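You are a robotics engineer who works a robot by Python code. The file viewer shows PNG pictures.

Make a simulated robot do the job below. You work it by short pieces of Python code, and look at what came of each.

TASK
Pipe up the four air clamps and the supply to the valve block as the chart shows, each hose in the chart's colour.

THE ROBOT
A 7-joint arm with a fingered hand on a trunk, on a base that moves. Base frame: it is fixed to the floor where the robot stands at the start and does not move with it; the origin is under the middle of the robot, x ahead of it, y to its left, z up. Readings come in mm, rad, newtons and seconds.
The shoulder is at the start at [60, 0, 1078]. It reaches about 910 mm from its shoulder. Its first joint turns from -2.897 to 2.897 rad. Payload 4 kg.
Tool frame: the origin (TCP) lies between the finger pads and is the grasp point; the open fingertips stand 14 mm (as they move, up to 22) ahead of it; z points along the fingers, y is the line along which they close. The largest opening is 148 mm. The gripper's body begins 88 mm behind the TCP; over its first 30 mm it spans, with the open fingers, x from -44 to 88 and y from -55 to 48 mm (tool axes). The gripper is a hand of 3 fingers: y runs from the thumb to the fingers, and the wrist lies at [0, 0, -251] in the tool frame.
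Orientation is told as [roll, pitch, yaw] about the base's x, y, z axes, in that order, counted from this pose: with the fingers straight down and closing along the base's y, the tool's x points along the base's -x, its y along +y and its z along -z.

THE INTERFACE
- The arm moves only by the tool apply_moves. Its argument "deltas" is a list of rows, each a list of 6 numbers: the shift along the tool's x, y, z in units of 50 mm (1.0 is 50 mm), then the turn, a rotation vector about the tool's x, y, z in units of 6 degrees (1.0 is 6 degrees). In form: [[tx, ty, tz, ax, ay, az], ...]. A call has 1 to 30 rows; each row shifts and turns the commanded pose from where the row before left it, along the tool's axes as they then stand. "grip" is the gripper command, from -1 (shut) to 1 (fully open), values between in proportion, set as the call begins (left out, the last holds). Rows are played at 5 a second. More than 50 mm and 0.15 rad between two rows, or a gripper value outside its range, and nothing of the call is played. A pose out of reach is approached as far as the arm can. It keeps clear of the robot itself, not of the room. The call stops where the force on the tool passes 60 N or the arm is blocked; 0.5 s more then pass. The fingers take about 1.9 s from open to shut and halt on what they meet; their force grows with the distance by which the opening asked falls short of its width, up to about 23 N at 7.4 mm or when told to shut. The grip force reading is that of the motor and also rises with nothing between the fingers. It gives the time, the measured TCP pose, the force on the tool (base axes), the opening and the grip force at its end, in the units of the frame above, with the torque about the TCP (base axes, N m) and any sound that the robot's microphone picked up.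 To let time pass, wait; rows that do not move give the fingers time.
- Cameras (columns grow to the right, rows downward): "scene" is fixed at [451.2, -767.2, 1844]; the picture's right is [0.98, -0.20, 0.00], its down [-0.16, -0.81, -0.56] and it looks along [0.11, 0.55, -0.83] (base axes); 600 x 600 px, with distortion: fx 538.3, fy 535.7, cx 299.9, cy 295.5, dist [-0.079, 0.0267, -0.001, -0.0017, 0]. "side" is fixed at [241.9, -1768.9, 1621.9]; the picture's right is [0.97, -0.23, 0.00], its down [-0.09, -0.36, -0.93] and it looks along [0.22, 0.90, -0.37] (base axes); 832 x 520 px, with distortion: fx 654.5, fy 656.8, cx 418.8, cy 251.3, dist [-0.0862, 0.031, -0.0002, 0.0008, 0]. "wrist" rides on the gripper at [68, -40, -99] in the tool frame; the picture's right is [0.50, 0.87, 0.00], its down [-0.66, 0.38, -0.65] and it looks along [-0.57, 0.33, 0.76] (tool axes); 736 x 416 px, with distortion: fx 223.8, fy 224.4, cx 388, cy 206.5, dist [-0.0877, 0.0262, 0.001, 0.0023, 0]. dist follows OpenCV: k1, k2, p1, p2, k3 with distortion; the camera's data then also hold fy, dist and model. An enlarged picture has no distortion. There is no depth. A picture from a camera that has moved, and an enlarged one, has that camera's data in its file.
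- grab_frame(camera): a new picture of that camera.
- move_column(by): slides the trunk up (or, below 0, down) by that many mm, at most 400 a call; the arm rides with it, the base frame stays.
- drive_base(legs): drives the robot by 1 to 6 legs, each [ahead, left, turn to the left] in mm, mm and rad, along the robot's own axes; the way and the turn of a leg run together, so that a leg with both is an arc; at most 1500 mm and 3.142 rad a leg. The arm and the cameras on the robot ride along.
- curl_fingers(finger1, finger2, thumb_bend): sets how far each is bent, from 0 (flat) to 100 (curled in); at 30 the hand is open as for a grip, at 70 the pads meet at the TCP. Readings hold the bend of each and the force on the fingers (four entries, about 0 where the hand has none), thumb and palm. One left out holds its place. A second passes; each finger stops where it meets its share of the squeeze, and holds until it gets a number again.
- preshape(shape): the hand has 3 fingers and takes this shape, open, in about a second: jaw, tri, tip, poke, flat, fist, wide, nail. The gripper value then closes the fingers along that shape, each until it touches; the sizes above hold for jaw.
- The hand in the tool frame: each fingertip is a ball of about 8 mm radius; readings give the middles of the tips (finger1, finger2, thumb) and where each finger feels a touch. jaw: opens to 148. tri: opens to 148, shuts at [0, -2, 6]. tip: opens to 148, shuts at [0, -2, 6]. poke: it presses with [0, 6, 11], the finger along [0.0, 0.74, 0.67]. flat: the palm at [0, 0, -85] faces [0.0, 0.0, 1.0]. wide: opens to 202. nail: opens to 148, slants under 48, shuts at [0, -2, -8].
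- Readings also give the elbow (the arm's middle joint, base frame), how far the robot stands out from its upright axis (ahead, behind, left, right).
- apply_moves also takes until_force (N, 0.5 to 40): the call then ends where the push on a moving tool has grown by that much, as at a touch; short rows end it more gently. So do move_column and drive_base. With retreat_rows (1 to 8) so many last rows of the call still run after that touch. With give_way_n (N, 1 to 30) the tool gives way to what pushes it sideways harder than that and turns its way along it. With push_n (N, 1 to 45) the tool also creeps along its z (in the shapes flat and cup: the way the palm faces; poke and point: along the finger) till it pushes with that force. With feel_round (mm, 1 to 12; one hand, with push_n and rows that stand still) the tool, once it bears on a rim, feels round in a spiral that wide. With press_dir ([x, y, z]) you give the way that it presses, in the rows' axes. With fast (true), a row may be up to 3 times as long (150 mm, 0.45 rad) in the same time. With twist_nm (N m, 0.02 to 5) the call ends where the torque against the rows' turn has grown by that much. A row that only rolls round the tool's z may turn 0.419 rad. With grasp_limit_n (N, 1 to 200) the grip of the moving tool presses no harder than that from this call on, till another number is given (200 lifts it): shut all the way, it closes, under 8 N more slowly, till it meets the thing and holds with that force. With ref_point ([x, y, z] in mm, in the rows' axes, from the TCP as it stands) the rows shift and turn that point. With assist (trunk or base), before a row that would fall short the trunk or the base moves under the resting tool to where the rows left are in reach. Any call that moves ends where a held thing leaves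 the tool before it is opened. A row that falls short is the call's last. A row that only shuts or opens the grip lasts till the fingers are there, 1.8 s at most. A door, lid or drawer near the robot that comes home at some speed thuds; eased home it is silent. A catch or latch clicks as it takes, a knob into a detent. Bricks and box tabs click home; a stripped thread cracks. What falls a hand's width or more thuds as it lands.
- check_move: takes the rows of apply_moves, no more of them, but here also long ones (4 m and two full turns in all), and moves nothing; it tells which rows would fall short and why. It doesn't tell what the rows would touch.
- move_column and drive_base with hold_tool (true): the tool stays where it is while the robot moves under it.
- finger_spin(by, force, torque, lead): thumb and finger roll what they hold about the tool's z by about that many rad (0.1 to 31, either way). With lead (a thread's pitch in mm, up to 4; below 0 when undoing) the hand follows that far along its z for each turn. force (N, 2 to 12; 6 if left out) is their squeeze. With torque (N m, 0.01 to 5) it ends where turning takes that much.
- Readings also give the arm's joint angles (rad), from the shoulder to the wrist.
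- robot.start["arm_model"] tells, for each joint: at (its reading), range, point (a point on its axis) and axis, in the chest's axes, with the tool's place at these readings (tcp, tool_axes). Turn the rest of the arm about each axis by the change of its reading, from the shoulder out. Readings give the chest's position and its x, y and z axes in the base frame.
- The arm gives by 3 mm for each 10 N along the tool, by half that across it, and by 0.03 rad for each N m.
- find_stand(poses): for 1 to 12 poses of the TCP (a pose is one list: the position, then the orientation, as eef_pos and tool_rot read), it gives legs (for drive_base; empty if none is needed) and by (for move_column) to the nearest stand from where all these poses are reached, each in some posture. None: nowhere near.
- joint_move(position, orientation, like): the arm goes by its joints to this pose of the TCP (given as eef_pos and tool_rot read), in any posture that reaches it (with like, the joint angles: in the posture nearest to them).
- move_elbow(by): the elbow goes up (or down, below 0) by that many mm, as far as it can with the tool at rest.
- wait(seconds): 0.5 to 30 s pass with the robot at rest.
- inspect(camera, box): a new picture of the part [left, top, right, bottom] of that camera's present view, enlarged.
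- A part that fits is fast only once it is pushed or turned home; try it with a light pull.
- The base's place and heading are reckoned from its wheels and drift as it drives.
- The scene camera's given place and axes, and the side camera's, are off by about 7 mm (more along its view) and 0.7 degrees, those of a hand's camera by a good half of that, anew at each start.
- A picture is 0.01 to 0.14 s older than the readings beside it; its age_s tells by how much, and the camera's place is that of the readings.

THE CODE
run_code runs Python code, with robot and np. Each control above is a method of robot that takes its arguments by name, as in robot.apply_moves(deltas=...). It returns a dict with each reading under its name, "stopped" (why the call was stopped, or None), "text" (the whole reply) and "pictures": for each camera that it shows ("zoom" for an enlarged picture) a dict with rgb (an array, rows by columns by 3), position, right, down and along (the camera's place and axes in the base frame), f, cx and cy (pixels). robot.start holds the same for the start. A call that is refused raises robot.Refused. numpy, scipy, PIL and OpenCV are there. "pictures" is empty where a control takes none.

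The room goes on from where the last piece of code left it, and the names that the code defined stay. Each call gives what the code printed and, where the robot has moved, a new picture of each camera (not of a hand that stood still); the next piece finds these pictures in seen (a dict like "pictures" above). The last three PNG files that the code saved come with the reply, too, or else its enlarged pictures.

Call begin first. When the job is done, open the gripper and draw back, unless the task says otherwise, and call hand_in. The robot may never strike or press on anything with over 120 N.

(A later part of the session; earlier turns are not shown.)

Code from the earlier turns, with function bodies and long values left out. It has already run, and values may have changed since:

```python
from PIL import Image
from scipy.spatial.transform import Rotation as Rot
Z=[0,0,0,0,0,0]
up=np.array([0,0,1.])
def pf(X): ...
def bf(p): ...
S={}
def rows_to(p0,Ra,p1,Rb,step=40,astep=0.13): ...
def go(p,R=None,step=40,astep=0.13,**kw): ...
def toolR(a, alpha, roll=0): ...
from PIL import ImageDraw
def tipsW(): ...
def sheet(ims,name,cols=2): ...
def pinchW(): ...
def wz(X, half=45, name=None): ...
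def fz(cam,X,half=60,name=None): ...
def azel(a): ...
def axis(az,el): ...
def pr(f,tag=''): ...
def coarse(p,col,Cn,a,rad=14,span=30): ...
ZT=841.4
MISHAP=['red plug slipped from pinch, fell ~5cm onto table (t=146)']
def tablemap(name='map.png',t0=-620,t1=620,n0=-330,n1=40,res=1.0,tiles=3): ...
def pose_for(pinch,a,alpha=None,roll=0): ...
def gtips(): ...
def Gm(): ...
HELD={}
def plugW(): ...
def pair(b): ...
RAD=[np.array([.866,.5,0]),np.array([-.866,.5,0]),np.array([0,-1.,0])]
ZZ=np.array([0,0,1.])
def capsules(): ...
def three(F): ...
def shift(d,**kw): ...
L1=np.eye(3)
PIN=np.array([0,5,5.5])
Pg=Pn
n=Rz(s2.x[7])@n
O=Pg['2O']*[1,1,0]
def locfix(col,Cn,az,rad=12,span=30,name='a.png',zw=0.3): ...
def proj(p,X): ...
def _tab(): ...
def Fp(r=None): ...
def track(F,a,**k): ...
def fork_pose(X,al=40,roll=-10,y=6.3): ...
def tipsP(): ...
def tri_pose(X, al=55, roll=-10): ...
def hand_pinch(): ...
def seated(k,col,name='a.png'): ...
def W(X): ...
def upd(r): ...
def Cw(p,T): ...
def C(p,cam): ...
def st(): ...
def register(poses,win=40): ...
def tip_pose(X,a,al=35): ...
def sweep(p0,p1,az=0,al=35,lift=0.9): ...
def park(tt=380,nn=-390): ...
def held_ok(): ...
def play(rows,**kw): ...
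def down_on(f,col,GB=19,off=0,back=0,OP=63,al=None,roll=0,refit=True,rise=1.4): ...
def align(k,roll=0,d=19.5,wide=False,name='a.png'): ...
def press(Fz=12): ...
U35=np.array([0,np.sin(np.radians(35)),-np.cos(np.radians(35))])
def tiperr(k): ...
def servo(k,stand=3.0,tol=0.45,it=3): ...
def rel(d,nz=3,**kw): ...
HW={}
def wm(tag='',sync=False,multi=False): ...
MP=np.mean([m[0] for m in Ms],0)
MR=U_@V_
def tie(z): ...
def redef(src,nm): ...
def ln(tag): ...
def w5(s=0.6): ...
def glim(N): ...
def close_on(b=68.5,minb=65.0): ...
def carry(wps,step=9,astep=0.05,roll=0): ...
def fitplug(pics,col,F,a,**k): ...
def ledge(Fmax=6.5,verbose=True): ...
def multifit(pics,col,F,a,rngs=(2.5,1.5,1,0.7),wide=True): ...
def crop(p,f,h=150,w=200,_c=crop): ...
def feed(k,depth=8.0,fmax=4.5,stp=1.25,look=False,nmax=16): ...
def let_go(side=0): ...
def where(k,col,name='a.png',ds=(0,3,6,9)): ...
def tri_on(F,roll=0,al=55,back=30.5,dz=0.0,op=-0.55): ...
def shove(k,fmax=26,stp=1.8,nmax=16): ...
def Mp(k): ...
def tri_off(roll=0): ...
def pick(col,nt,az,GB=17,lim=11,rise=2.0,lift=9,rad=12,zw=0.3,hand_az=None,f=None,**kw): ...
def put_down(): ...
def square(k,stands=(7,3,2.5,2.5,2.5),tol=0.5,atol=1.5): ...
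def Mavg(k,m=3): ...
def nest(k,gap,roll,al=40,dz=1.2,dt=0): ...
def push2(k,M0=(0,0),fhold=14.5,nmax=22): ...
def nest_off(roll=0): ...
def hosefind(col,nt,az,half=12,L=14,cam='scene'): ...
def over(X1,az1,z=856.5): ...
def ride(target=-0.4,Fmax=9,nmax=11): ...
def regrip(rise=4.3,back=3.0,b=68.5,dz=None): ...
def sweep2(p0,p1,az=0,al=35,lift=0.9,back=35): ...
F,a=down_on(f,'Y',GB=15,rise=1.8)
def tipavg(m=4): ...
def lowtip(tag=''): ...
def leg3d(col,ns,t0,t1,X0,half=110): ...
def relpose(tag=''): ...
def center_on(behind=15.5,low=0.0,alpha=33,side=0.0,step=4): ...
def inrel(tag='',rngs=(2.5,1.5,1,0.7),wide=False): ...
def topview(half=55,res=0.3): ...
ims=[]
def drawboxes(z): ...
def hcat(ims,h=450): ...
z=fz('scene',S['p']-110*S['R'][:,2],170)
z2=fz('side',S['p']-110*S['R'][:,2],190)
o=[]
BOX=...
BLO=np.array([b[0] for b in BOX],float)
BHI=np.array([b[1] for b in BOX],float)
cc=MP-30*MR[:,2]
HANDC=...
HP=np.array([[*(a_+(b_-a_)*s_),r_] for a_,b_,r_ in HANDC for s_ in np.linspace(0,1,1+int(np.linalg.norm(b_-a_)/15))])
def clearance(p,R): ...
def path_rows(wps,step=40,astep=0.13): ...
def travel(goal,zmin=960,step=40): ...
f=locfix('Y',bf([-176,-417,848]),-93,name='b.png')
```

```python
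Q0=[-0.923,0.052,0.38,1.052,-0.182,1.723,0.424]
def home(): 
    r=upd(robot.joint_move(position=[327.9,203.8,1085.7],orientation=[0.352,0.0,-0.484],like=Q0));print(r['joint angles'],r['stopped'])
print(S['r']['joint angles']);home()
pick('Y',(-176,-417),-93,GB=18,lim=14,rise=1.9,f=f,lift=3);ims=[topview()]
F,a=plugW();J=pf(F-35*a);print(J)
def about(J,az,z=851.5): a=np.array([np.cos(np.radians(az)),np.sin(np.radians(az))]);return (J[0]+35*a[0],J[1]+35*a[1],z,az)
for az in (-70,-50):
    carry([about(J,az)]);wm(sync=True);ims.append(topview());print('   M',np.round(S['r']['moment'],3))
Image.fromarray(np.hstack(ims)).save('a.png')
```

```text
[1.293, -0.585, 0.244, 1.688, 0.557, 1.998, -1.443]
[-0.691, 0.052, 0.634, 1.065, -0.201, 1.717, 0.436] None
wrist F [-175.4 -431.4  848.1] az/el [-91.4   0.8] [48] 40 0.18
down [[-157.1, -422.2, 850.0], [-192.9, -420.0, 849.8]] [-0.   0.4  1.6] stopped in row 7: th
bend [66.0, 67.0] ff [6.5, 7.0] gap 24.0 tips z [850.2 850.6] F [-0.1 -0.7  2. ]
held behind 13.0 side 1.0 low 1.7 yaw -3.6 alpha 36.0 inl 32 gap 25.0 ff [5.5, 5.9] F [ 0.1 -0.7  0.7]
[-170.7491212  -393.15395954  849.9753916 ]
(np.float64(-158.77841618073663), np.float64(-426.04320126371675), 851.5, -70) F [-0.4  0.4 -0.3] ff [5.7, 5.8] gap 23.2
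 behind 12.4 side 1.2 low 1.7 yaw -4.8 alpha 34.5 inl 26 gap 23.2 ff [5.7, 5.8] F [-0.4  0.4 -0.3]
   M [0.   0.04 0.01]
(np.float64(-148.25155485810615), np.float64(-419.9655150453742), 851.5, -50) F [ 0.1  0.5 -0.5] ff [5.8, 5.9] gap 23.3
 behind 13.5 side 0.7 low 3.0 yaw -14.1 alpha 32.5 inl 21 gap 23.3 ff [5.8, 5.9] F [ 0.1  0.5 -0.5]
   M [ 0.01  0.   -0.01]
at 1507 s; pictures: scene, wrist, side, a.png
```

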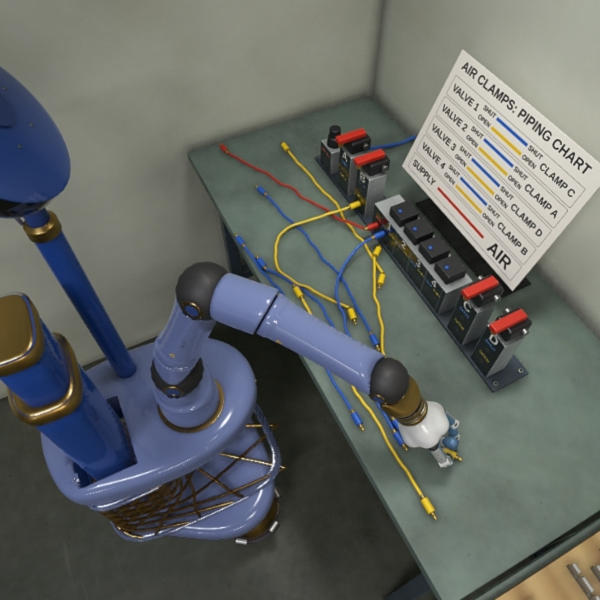

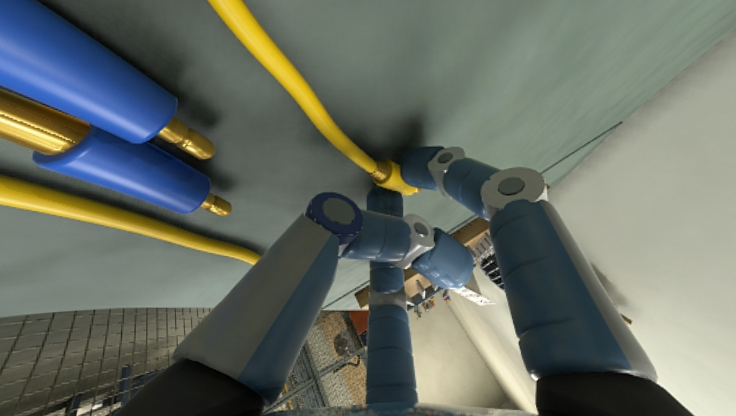

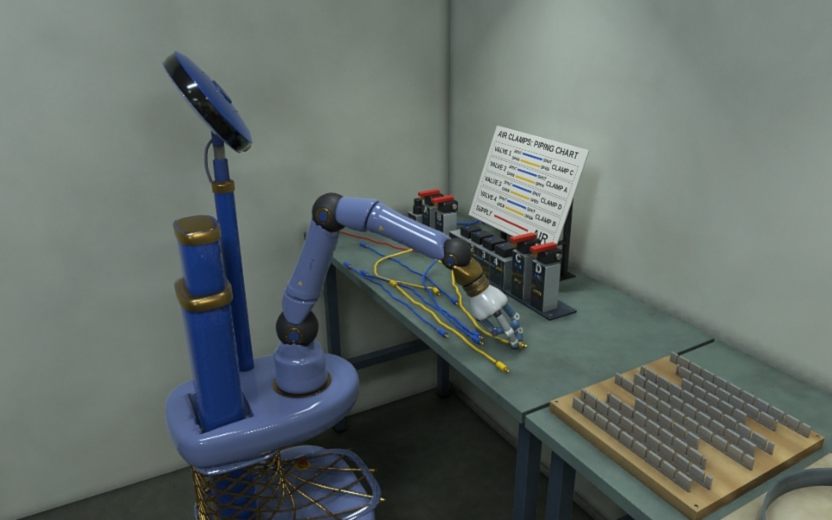

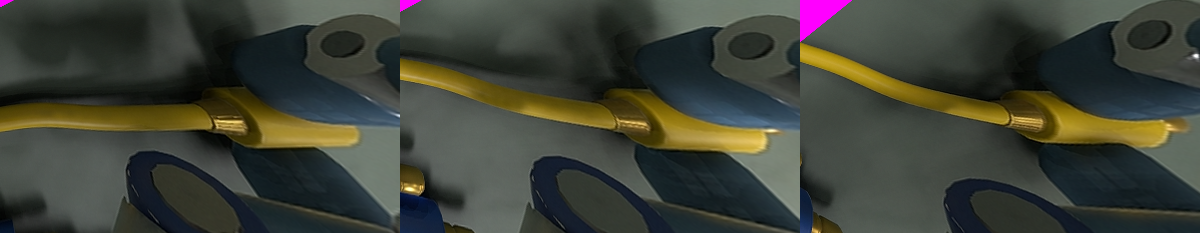

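```python
carry([about(J,-80,850.5)]);wm(sync=True);carry([(-176,-435,851,-90)]);wm(sync=True)
carry([(-178,-555,852,-90)],step=12);wm(sync=True);put_down();park();_=tablemap()
```

```text
(np.float64(-164.67143497879246), np.float64(-427.6222308916373), 850.5, -80) F [ 0.4 -0.2  1. ] ff [5.1, 5.1] gap 22.4
 behind 13.4 side 0.8 low 4.7 yaw -11.8 alpha 29.2 inl 28 gap 22.4 ff [5.1, 5.1] F [ 0.4 -0.2  1. ]
(-176, -435, 851, -90) F [-0.   0.2  0.7] ff [4.8, 4.8] gap 22.4
 behind 13.3 side 0.7 low 5.1 yaw -11.0 alpha 26.0 inl 30 gap 22.4 ff [4.8, 4.8] F [-0.   0.2  0.7]
(-178, -555, 852, -90) F [ 0.7 -0.3  4.5] ff [3.5, 4.0] gap 13.5
Traceback (most recent call last):
  File "code180", line 2, in <module>
    carry([(-178,-555,852,-90)],step=12);wm(sync=True);put_down();park();_=tablemap()
    ~~~~~^^^^^^^^^^^^^^^^^^^^^^^^^^^^^^^
  File "code110", line 16, in carry
    if min(r['finger forces'][:2])<1.5 or np.linalg.norm(g[0]-g[1])<20.5: raise RuntimeError('lost it')
                                                                          ^^^^^^^^^^^^^^^^^^^^^^^^^^^^^
RuntimeError: lost it
at 1513 s; pictures: scene, wrist, side, 2359_zoom.png, 2363_zoom.png
```

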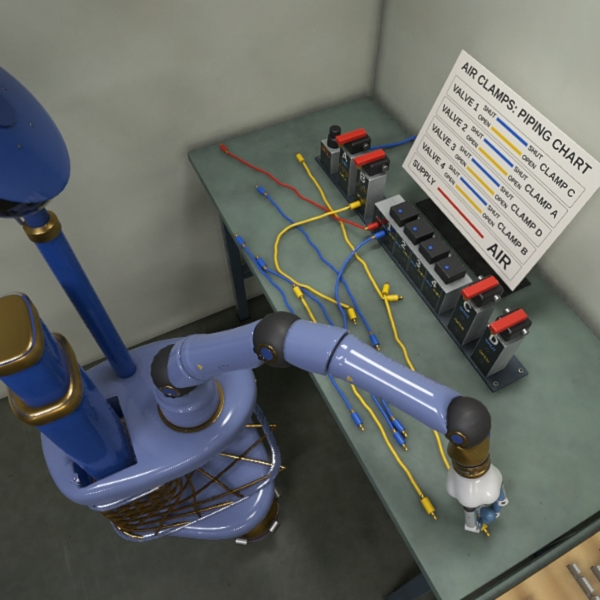

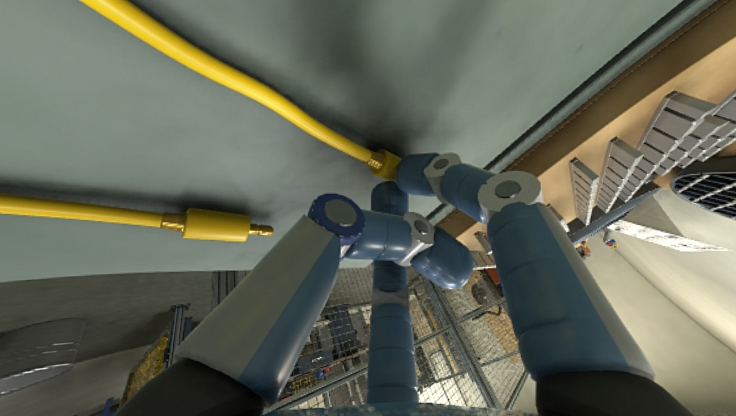

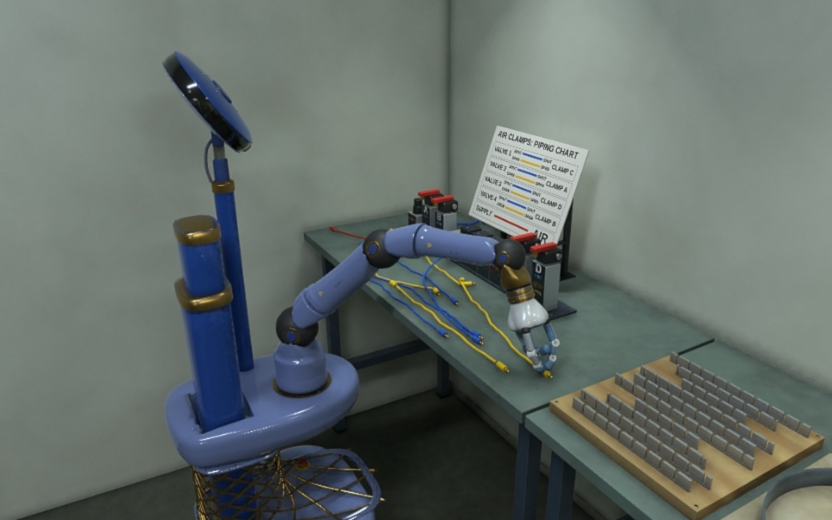

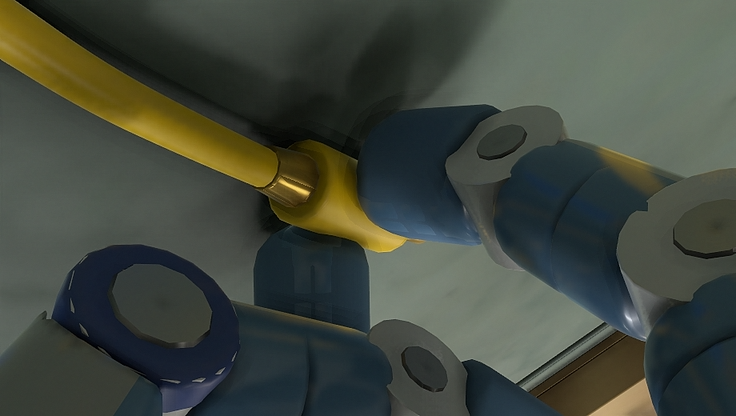

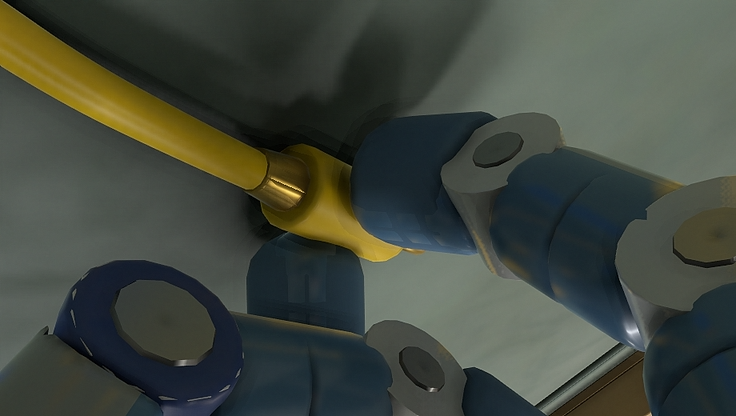

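```python
S['holding']=False;pair(63);rel(up*40,step=12,nz=0);park();_=tablemap()
Image.fromarray(fz('scene',bf([-80,-60,850]),90)['rgb']).save('a.png')
```

```text
STOPPED SHORT n: row 2 (row 2: the arm is stretched; short by 18.0 mm and 0.0 rad)
at 1516 s; pictures: scene, wrist, side, map.png, a.png
```

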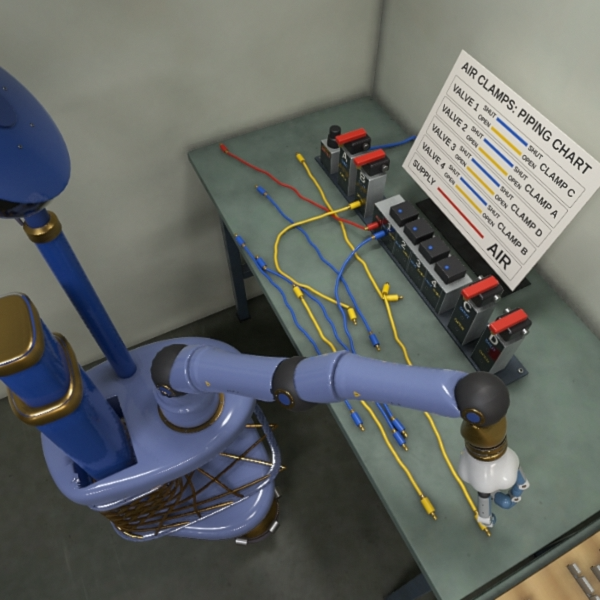

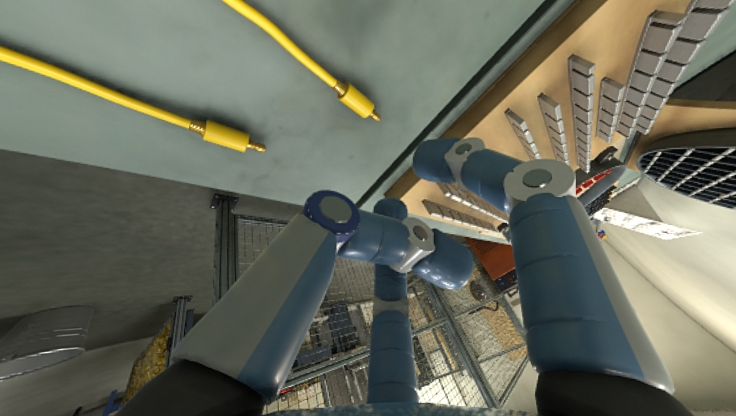

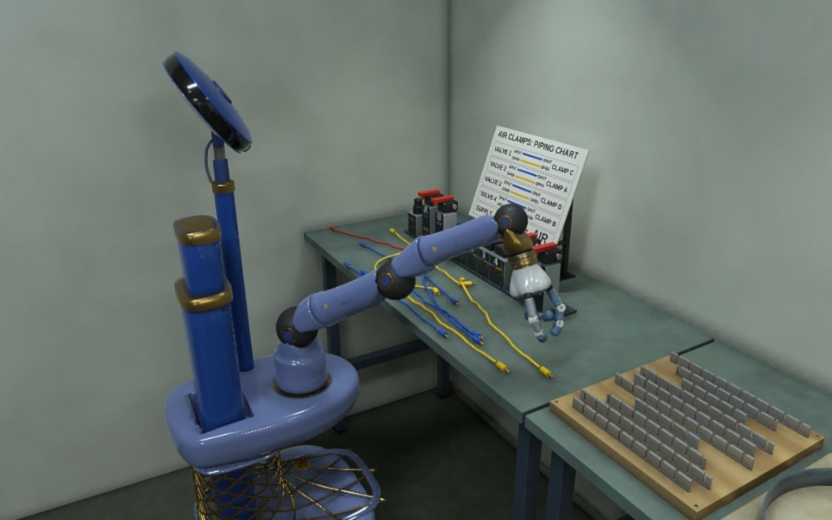

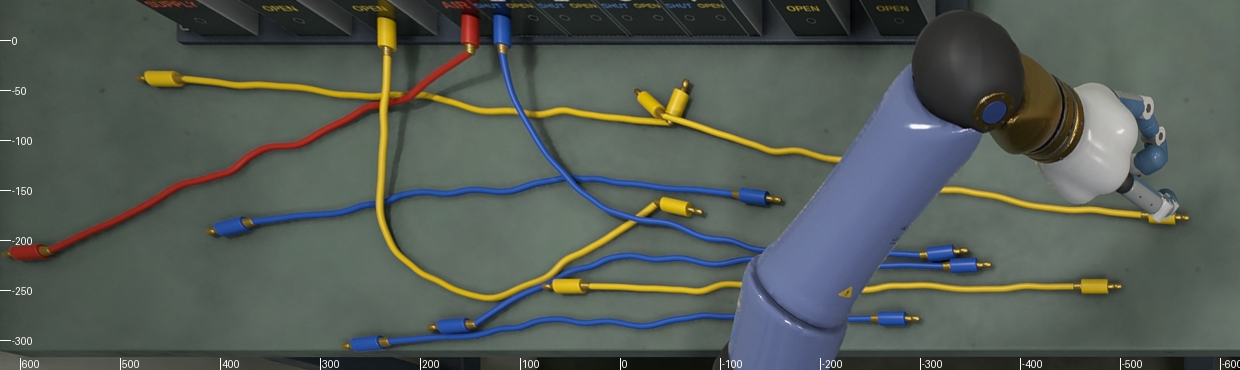

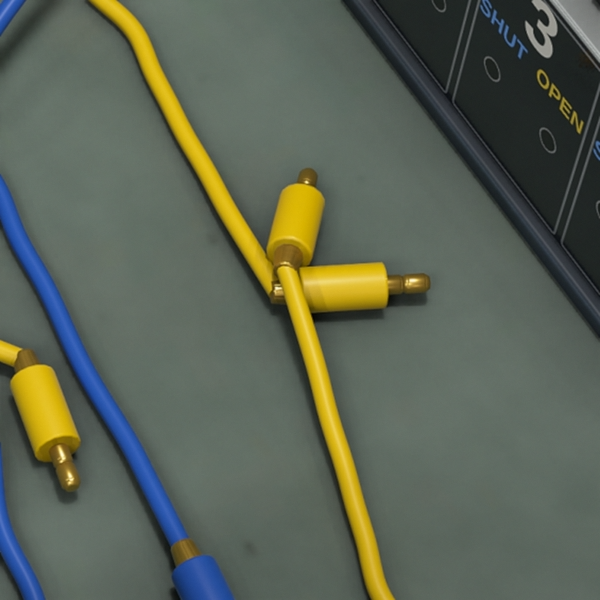

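```python
def park(tt=380,nn=-390):
    q=pf(S['p']);w=[]
    if q[1]<-380: w.append((bf([min(q[0],-150),q[1]+60,max(q[2],900)]),None));q=pf(w[-1][0])
    w.append((bf([min(q[0],-110),q[1],max(q[2],960)]),None))
    play(path_rows(w+[pose_for(bf([nn,tt,1080]),axis(0.8,0),20)]))
def fix3(col,c,az,el=0,name='b.png',dzs=(0,3,6),els=(0,-10,-20,10),azs=(0,)):
    C0=bf(c);pics=[fz('scene',C0,50),fz('side',C0,42)];cp=capsules();best=None
    for p_ in pics: p_['caps']=cp
    for dz in dzs:
        b=coarse(pics[0],col,C0+up*dz,axis(np.radians(az),0),8,25);a0=azel(b[2])[0]
        for e in els:
          for da in azs:
            a=axis(a0+np.radians(da),np.radians(el+e));f=fitplug(pics,col,b[1]+13*a,a,rngs=(3,2,1.2,0.8))
            if best is None or f['inl']>best['inl']: best=f
    best['pics']=pics;pr(best,'fix3');print('   centre',pf(best['F']-13*best['a']).round(1))
    if name: sheet([crop(p_,best) for p_ in pics],name,2)
    return best
park();f=fix3('Y',[-62,-30,848],48);f1R=fix3('Y',[-62,-57,848],-20,name='a.png',dzs=(0,),els=(0,))
_=hosefind('Y',(-80,-10),-85,half=10,L=10)
```

```text
fix3 F [-58.8 -25.5 847.4] az/el [ 47.7 -12.1] [50, 36] 72 0.07
   centre [-67.3 -34.9 850.1]
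fix3 F [-53.5 -63.7 847.8] az/el [-22.3   0. ] [57, 61] 107 0.07
   centre [-65.6 -58.8 847.8]
hose at [-78.9  -9.9 844.2] az -97.0 10 res 0.07
at 1523 s; pictures: scene, wrist, side, b.png, a.png
```

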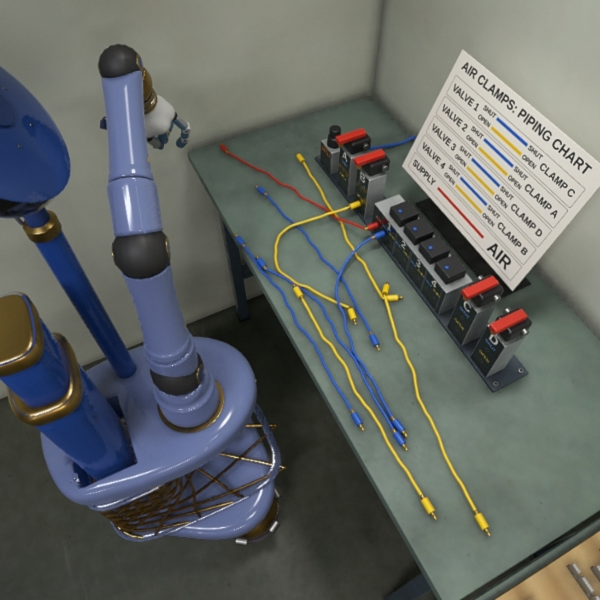

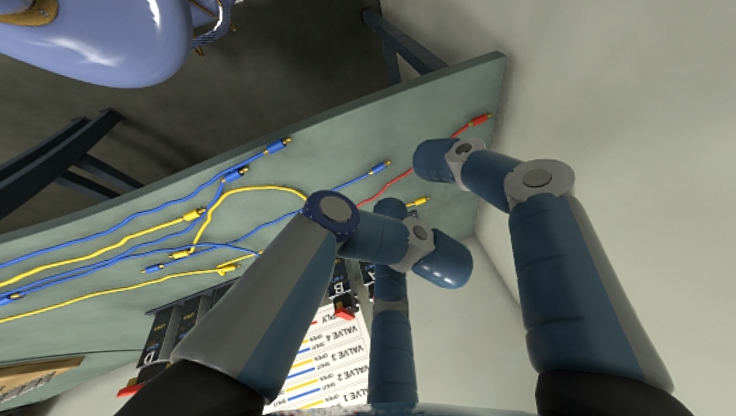

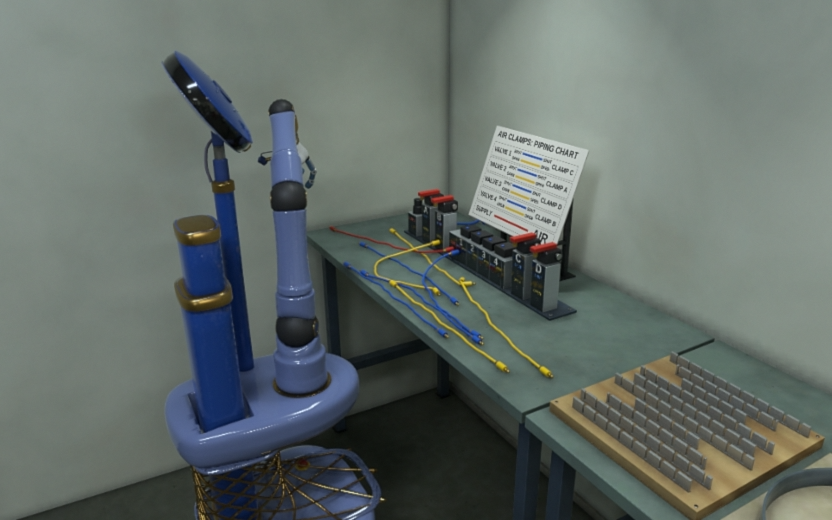

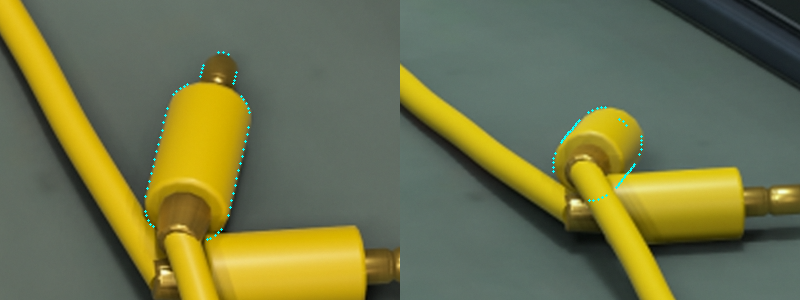

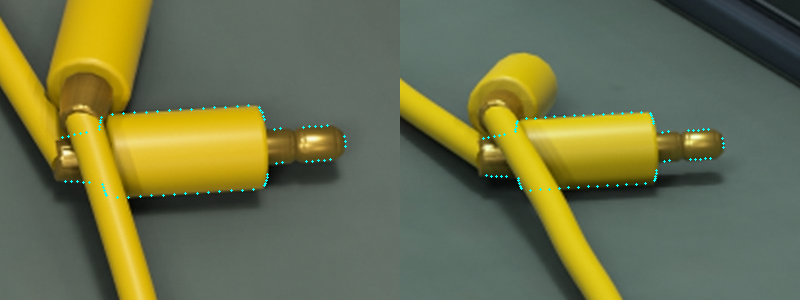

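```python
def aimpose(F,a,behind=18,low=-1.8,alpha=32,side=0.3,roll=0):
    al=np.radians(alpha);ah=np.array([0,np.cos(al),np.sin(al)]);u=np.array([0,np.sin(al),-np.cos(al)]);G=toolR(a,alpha,roll)
    return F-G@(PIN+behind*ah-low*u+np.array([side,0,0])),G
def setheld(F,a,col=None):
    G=Gm();HELD.update(F=G.T@(F-S['p']),a=G.T@a);HW.clear()
    if col: HELD['col']=col
def approach3(f,col,hz=22,OP=63,direct=False,**kw):
    if max(S['r']['bend'][:2])!=OP: pair(OP)
    p,R=aimpose(f['F'],f['a'],**kw)
    if direct: go(p+up*hz,R,step=12)
    else: travel((p+up*hz,R))
    w5(0.5);setheld(f['F'],f['a'],col);return inrel('above',rngs=(3.5,2.5,1.5,0.8),wide=True)
def descend3(tol=0.6,**kw):
    for i in range(3):
        F,a=plugW();p,R=aimpose(F,a,**kw)
        if i==0: go(p+up*8,R,step=7)
        r=upd(robot.apply_moves(deltas=path_rows([(p,R)],step=1.6,astep=0.04)+[Z],until_force=2.0));w5(0.5);setheld(F,a)
        o=inrel('down '+(r['stopped'] or '')[:18]+str(Fp().round(1)))
        if r['stopped'] or (abs(o['low']-kw.get('low',-1.8))<tol and abs(o['side'])<1.8): break
    return o
def close3(lim=200,b=68.5):
    glim(lim);ok=close_on(b);HELD['F']=HELD['F']-np.array([0,4 if lim>30 else 2.5,0]);wm('closed',multi=True,sync=True);return ok
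a=axis(np.radians(47),np.radians(-18))
f=fitplug(f['pics'],'Y',bf([-59,-26,848.4]),a,prior=lambda F,a:[((F+13*a)[2]-844.0)*2,((F-35*a)[2]-858.5)*1.5],rngs=(2,1.2,0.8));pr(f,'refit')
kw=dict(behind=17,roll=9)
approach3(f,'Y',**kw);sheet([S['ov'],S['ov2']],'a.png')
```

```text
refit F [-59.2 -26.  847.9] az/el [ 47.8 -17.3] [48, 28] 45 0.11
   above inl 73 [41, 32, 6] behind 21.3 side -3.0 low 20.4 yaw 1.7 alpha 26.5
at 1528 s; pictures: scene, wrist, side, a.png
```

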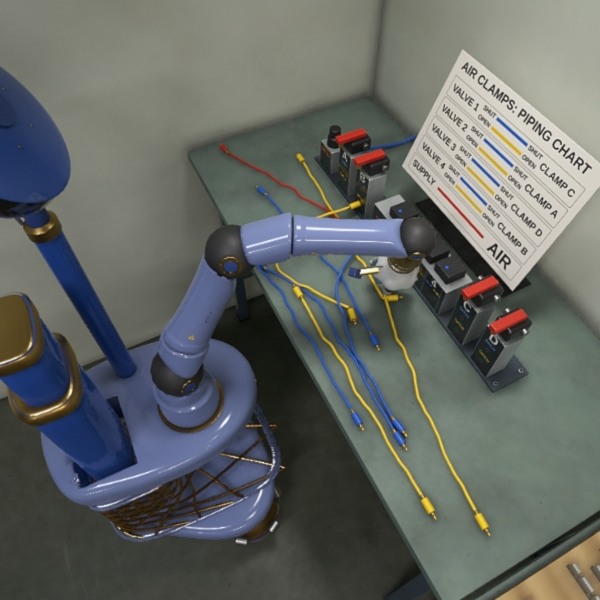

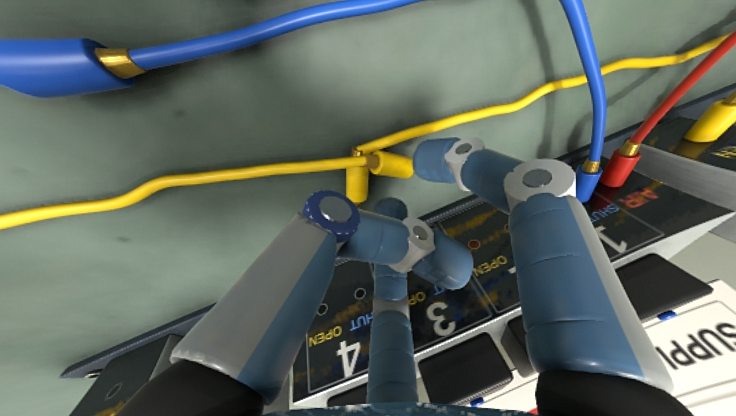

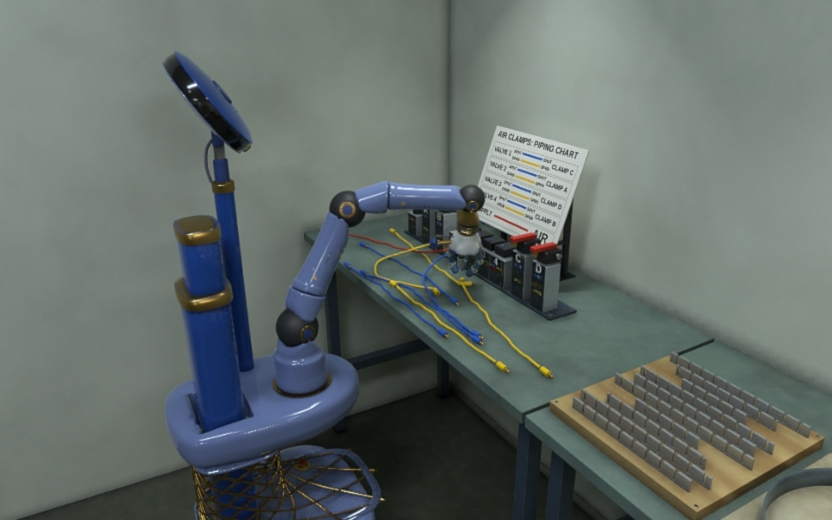

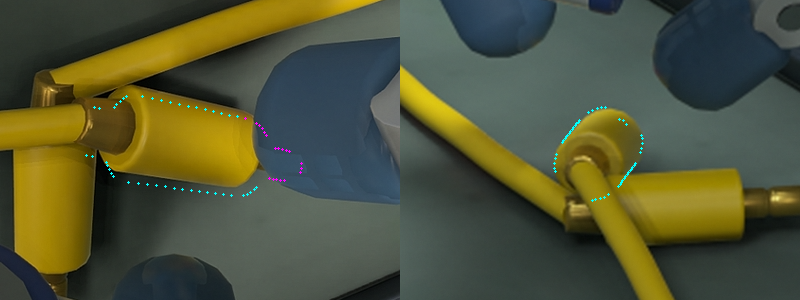

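```python
def inrel(tag='',rngs=(2.5,1.5,1,0.7),wide=False):
    F,a=plugW();pics=three(F-8*a);tie(pics[0]);f=multifit(pics,HELD['col'],F,a,rngs,wide);G=Gm()
    HELD.update(F=G.T@(f['F']-f['w']-S['p']),a=G.T@f['a'],f=f,pics=pics);HW.clear()
    o=relpose(tag+' inl %d %s'%(f['inl'],f['n']));o['inl']=f['inl'];S['ov']=crop(pics[0],f);S['ov2']=crop(pics[1],f);return o
kw=dict(behind=18,roll=8)
descend3(**kw);ims=[S['ov'],S['ov2']];print(pf(tipsW()[:2]).round(1))
close3(16);ims.append(S['ov']);rel(up*8,step=3,nz=1);wm('lifted',sync=True);ims.append(S['ov']);sheet(ims,'a.png',2)
```

```text
down [-0.1  0.1  0.5] inl 48 [43, 14, 0] behind 16.6 side 1.1 low -1.7 yaw -1.0 alpha 32.8
[[-77.9 -23.3 855.7]
 [-52.5 -48.  851.1]]
bend [64.0, 68.0] ff [2.9, 3.4] gap 26.2 tips z [854.1 851.2] F [0.1 0.9 3.9]
closed behind 18.7 side 0.9 low 5.4 yaw -8.7 alpha 28.5 inl 26 gap 26.2 ff [2.9, 3.4] F [0.1 0.9 3.9]
lifted behind 23.2 side 0.1 low 10.3 yaw -13.6 alpha 29.5 inl 9 gap 25.4 ff [2.5, 2.5] F [ 0.1  0.6 -0.2]
at 1534 s; pictures: scene, wrist, side, a.png
```

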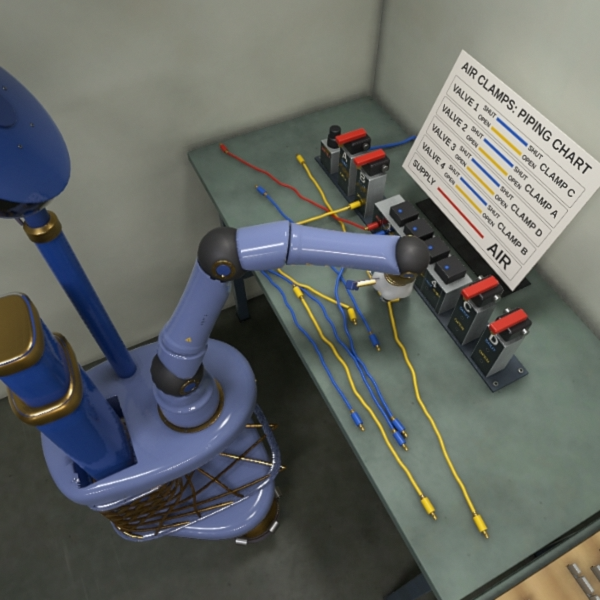

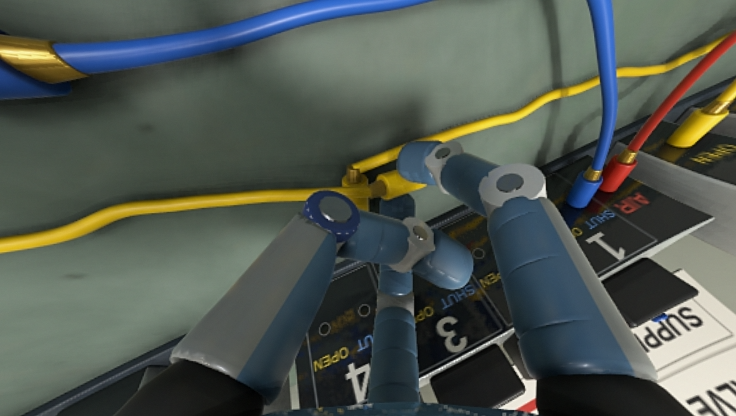

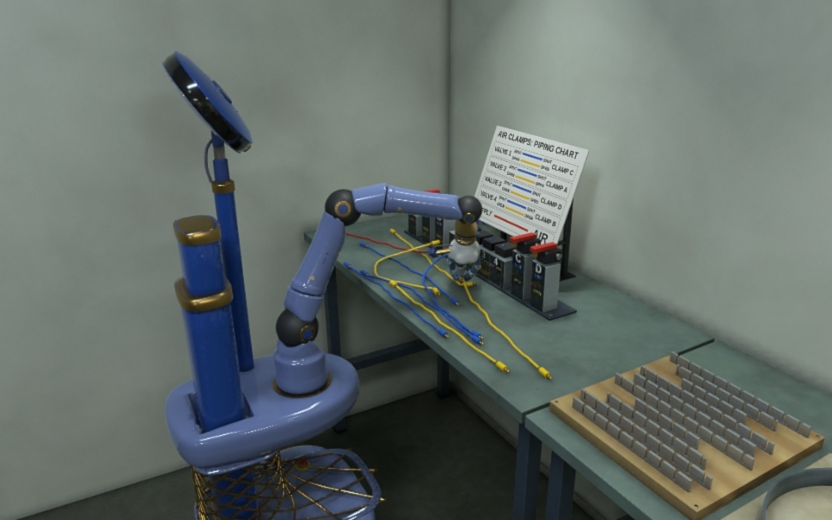

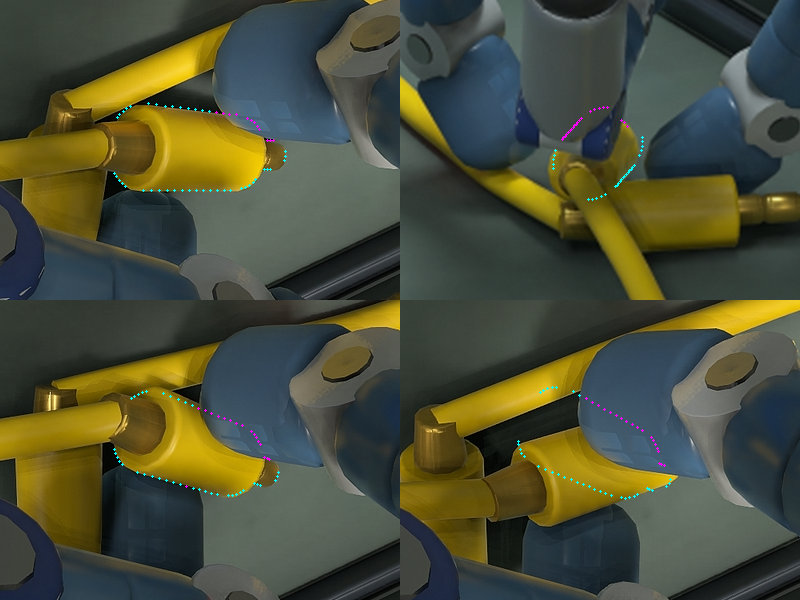

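```python
def search(yaws=(-20,0,20),als=(15,30,45),bs=(8,14,20),lows=(0,4)):
    G=Gm();z=tie(wz(S['p']+G@(PIN+4*np.array([0,.82,.57])),36));z['cam']='wrist';z['caps']=capsules();c=gtips()[:2].mean(0);best=None;pin=S['p']+G@c
    for yw in yaws:
      for al in als:
        ah=np.array([np.tan(np.radians(yw)),np.cos(np.radians(al)),np.sin(np.radians(al))]);ah/=np.linalg.norm(ah)
        for b in bs:
          for lw in lows:
            def pri(F_,a_): q=G.T@(F_+((pin-F_)@a_)*a_-pin);return [q[0]*0.3]
            f=fitplug([z],HELD['col'],S['p']+G@(c+b*ah-lw*U35),G@ah,prior=pri,rngs=(3,1.5,0.8))
            if best is None or f['inl']>best['inl']: best=f
    setheld(best['F'],best['a']);relpose('search inl %d'%best['inl']);S['ov']=crop(z,best);print('   tips',c.round(1),'world',pf(best['F']).round(1),np.degrees(azel(best['a'])).round(1));return best
search(yaws=(5,20,35));sheet([S['ov'],fz('side',pinchW(),40)['rgb'][:,156:676]],'a.png')
```

```text
search inl 36 behind 16.1 side -0.1 low 1.1 yaw 24.0 alpha 34.5
   tips [0.4 8.2 7. ] world [-66.  -22.9 855.4] [ 72.8 -10. ]
at 1534 s; pictures: a.png
```

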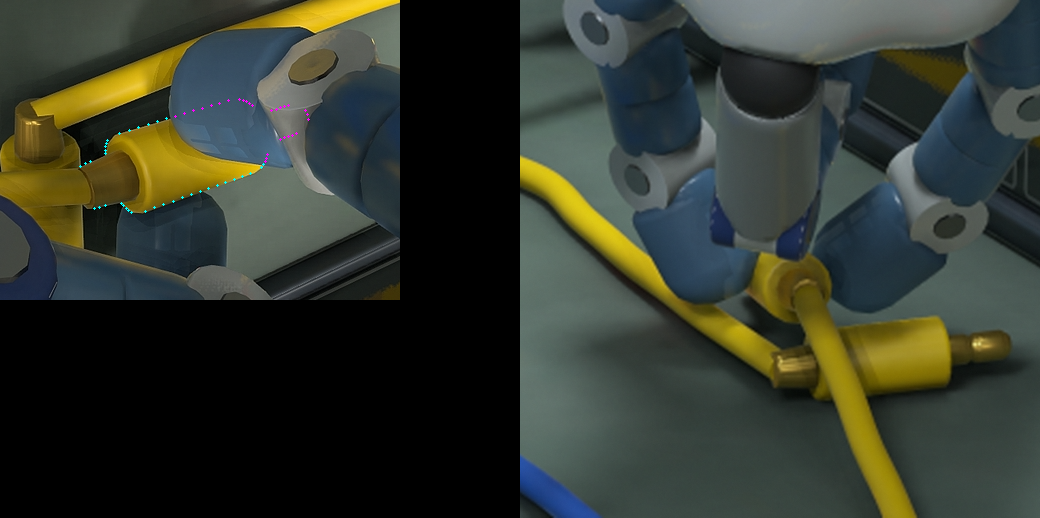

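```python
carry([(-70,-22,885,74),(-95,20,900,80)]);wm(sync=True)
carry([(-104,122,893,85)]);wm(sync=True);carry([(-104,122,870,85)]);wm(sync=True)
S['holding']=False;pair(63);w5(0.5);inrel('open',rngs=(4,2.5,1.5,0.8),wide=True);F,a=plugW();print(pf(F).round(1),np.degrees(azel(a)).round(1))
rel(up*40,step=10,nz=0);park();upd(robot.wait(seconds=8))
f=fix3('Y',pf(F-13*a),np.degrees(azel(a)[0]),dzs=(0,-6),els=(-5,-20,-35));_=tablemap()
```

```text
STOPPED stopped in row 3: the held thing left the tool; the commanded pose is now the measured one
(-70, -22, 885, 74) F [-0.3  0.4  0.4] ff [0.0, 0.0] gap 18.1
Traceback (most recent call last):
  File "code186", line 1, in <module>
    carry([(-70,-22,885,74),(-95,20,900,80)]);wm(sync=True)
    ~~~~~^^^^^^^^^^^^^^^^^^^^^^^^^^^^^^^^^^^^
  File "code110", line 15, in carry
    if r['stopped']: raise RuntimeError(r['stopped'])
                     ^^^^^^^^^^^^^^^^^^^^^^^^^^^^^^^^
RuntimeError: stopped in row 3: the held thing left the tool; the commanded pose is now the measured one
at 1535 s; pictures: scene, wrist, side
```

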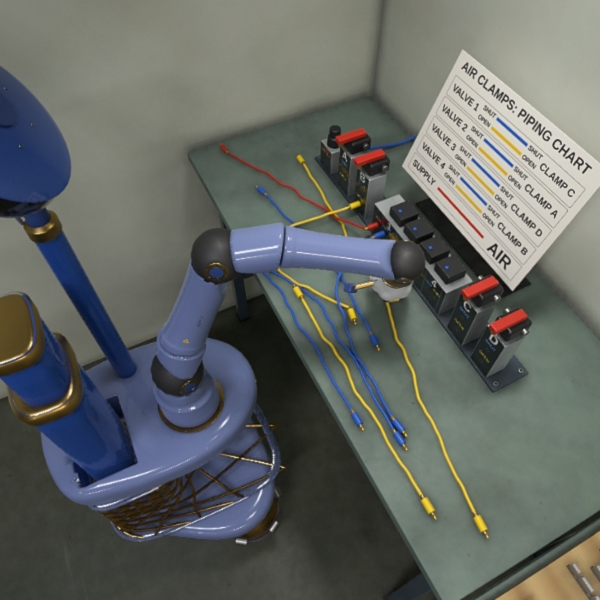

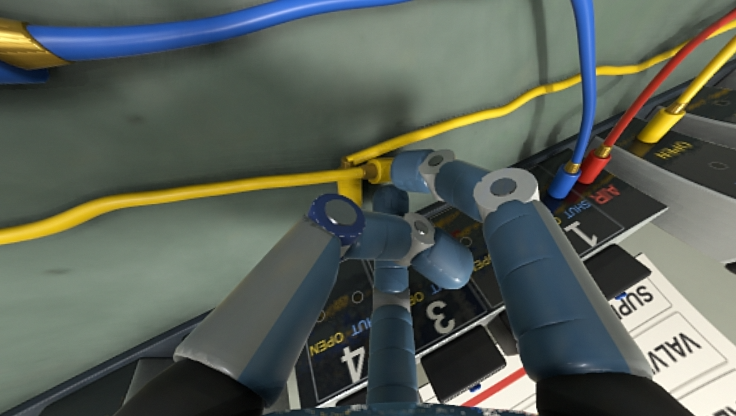

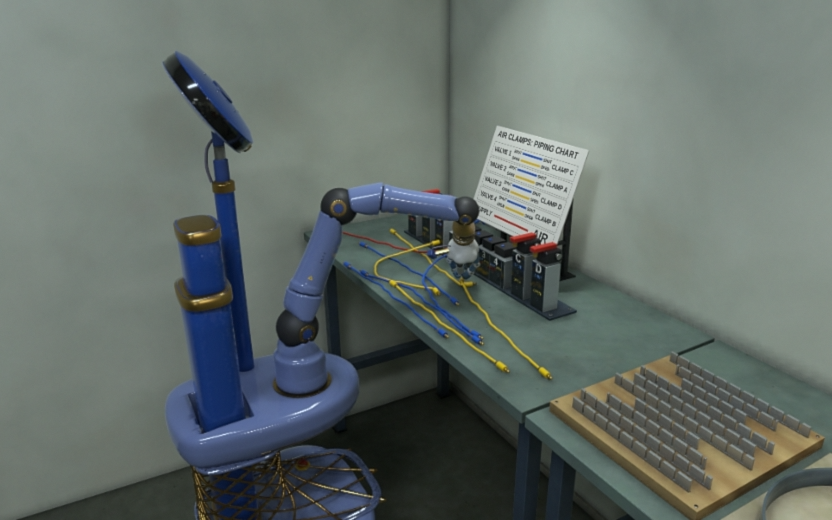

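```python
MISHAP.append('Y3.L slipped ~1 cm (t=1535)')
S['holding']=False;pair(63);rel(up*25,step=10,nz=0);X=bf([-72,-40,852]);ims=[fz('side',X,35)['rgb']]
park();ims.append(fz('side',X,35)['rgb']);upd(robot.wait(seconds=10));ims.append(fz('side',X,35)['rgb'])
Image.fromarray(hcat(ims,280)).save('a.png')
f=fix3('Y',[-72,-35,850],70,dzs=(0,3,6),els=(0,-8,-16))
```

```text
fix3 F [-60.8 -25.6 846.8] az/el [ 54.7 -14.3] [53, 39] 86 0.07
   centre [-68.1 -35.9 850. ]
at 1551 s; pictures: scene, wrist, side, a.png, b.png
```

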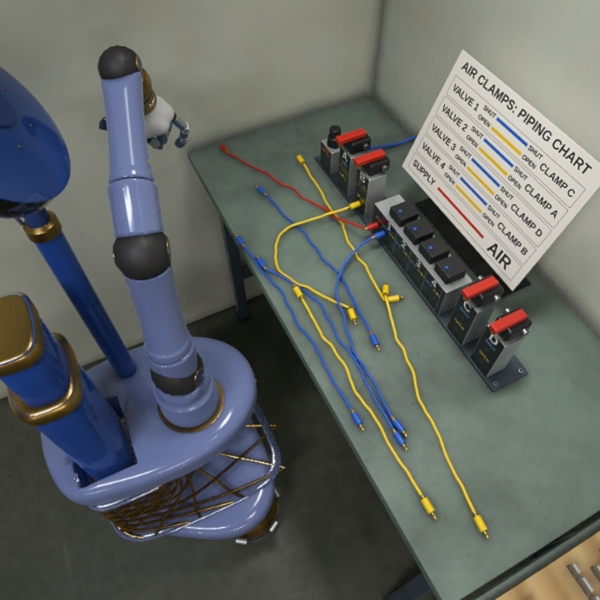

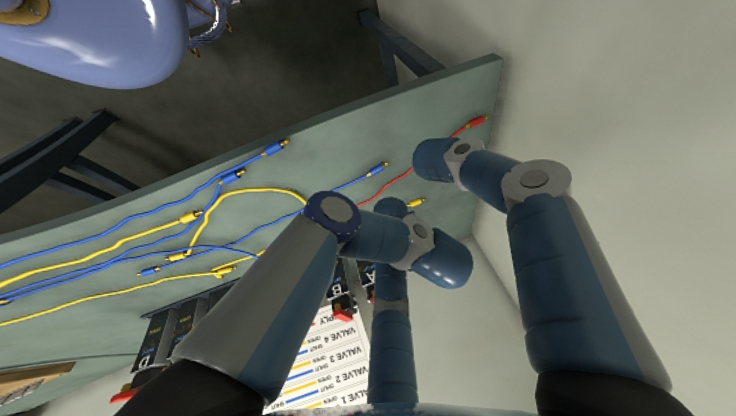

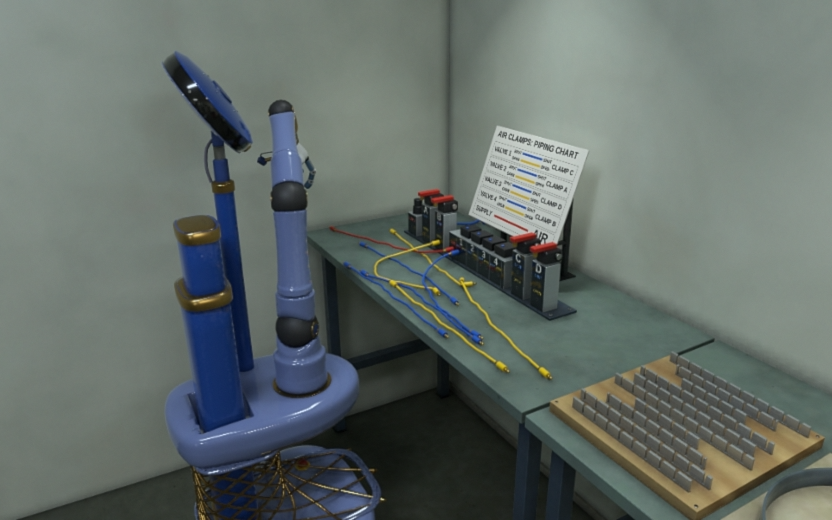

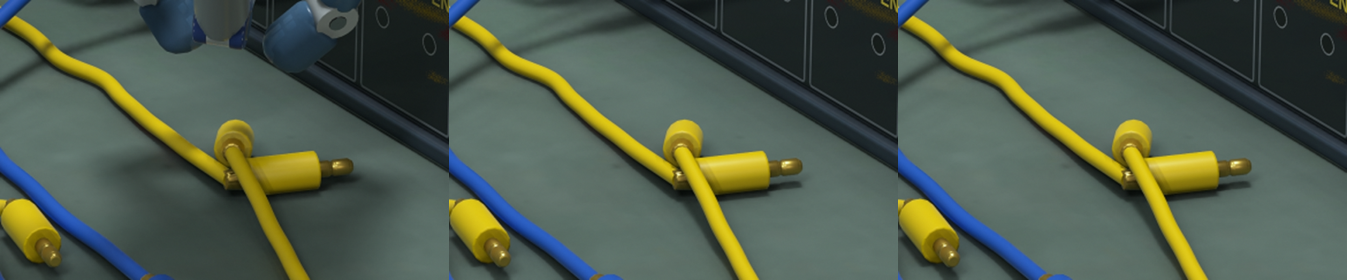

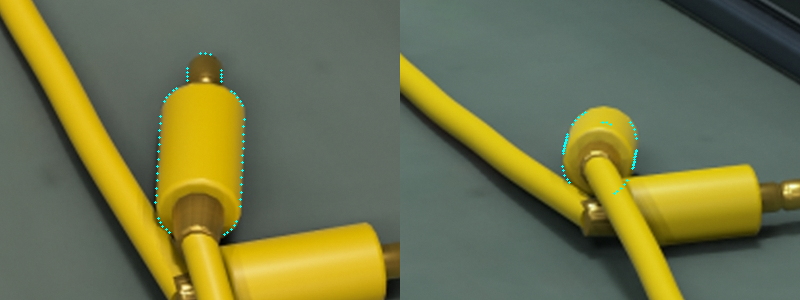

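```python
sweep((-90,-122),(-126,-122),az=0,al=25);park();_=tablemap()
Image.fromarray(fz('scene',bf([-95,-50,850]),80)['rgb']).save('a.png')
```

```text
touch at 851.0 [-0.3 -0.2  0.2]
swept to [-123.9 -121.7  851. ] [ 0.2 -0.4 -0.3]
at 1569 s; pictures: scene, wrist, side, map.png, a.png
```

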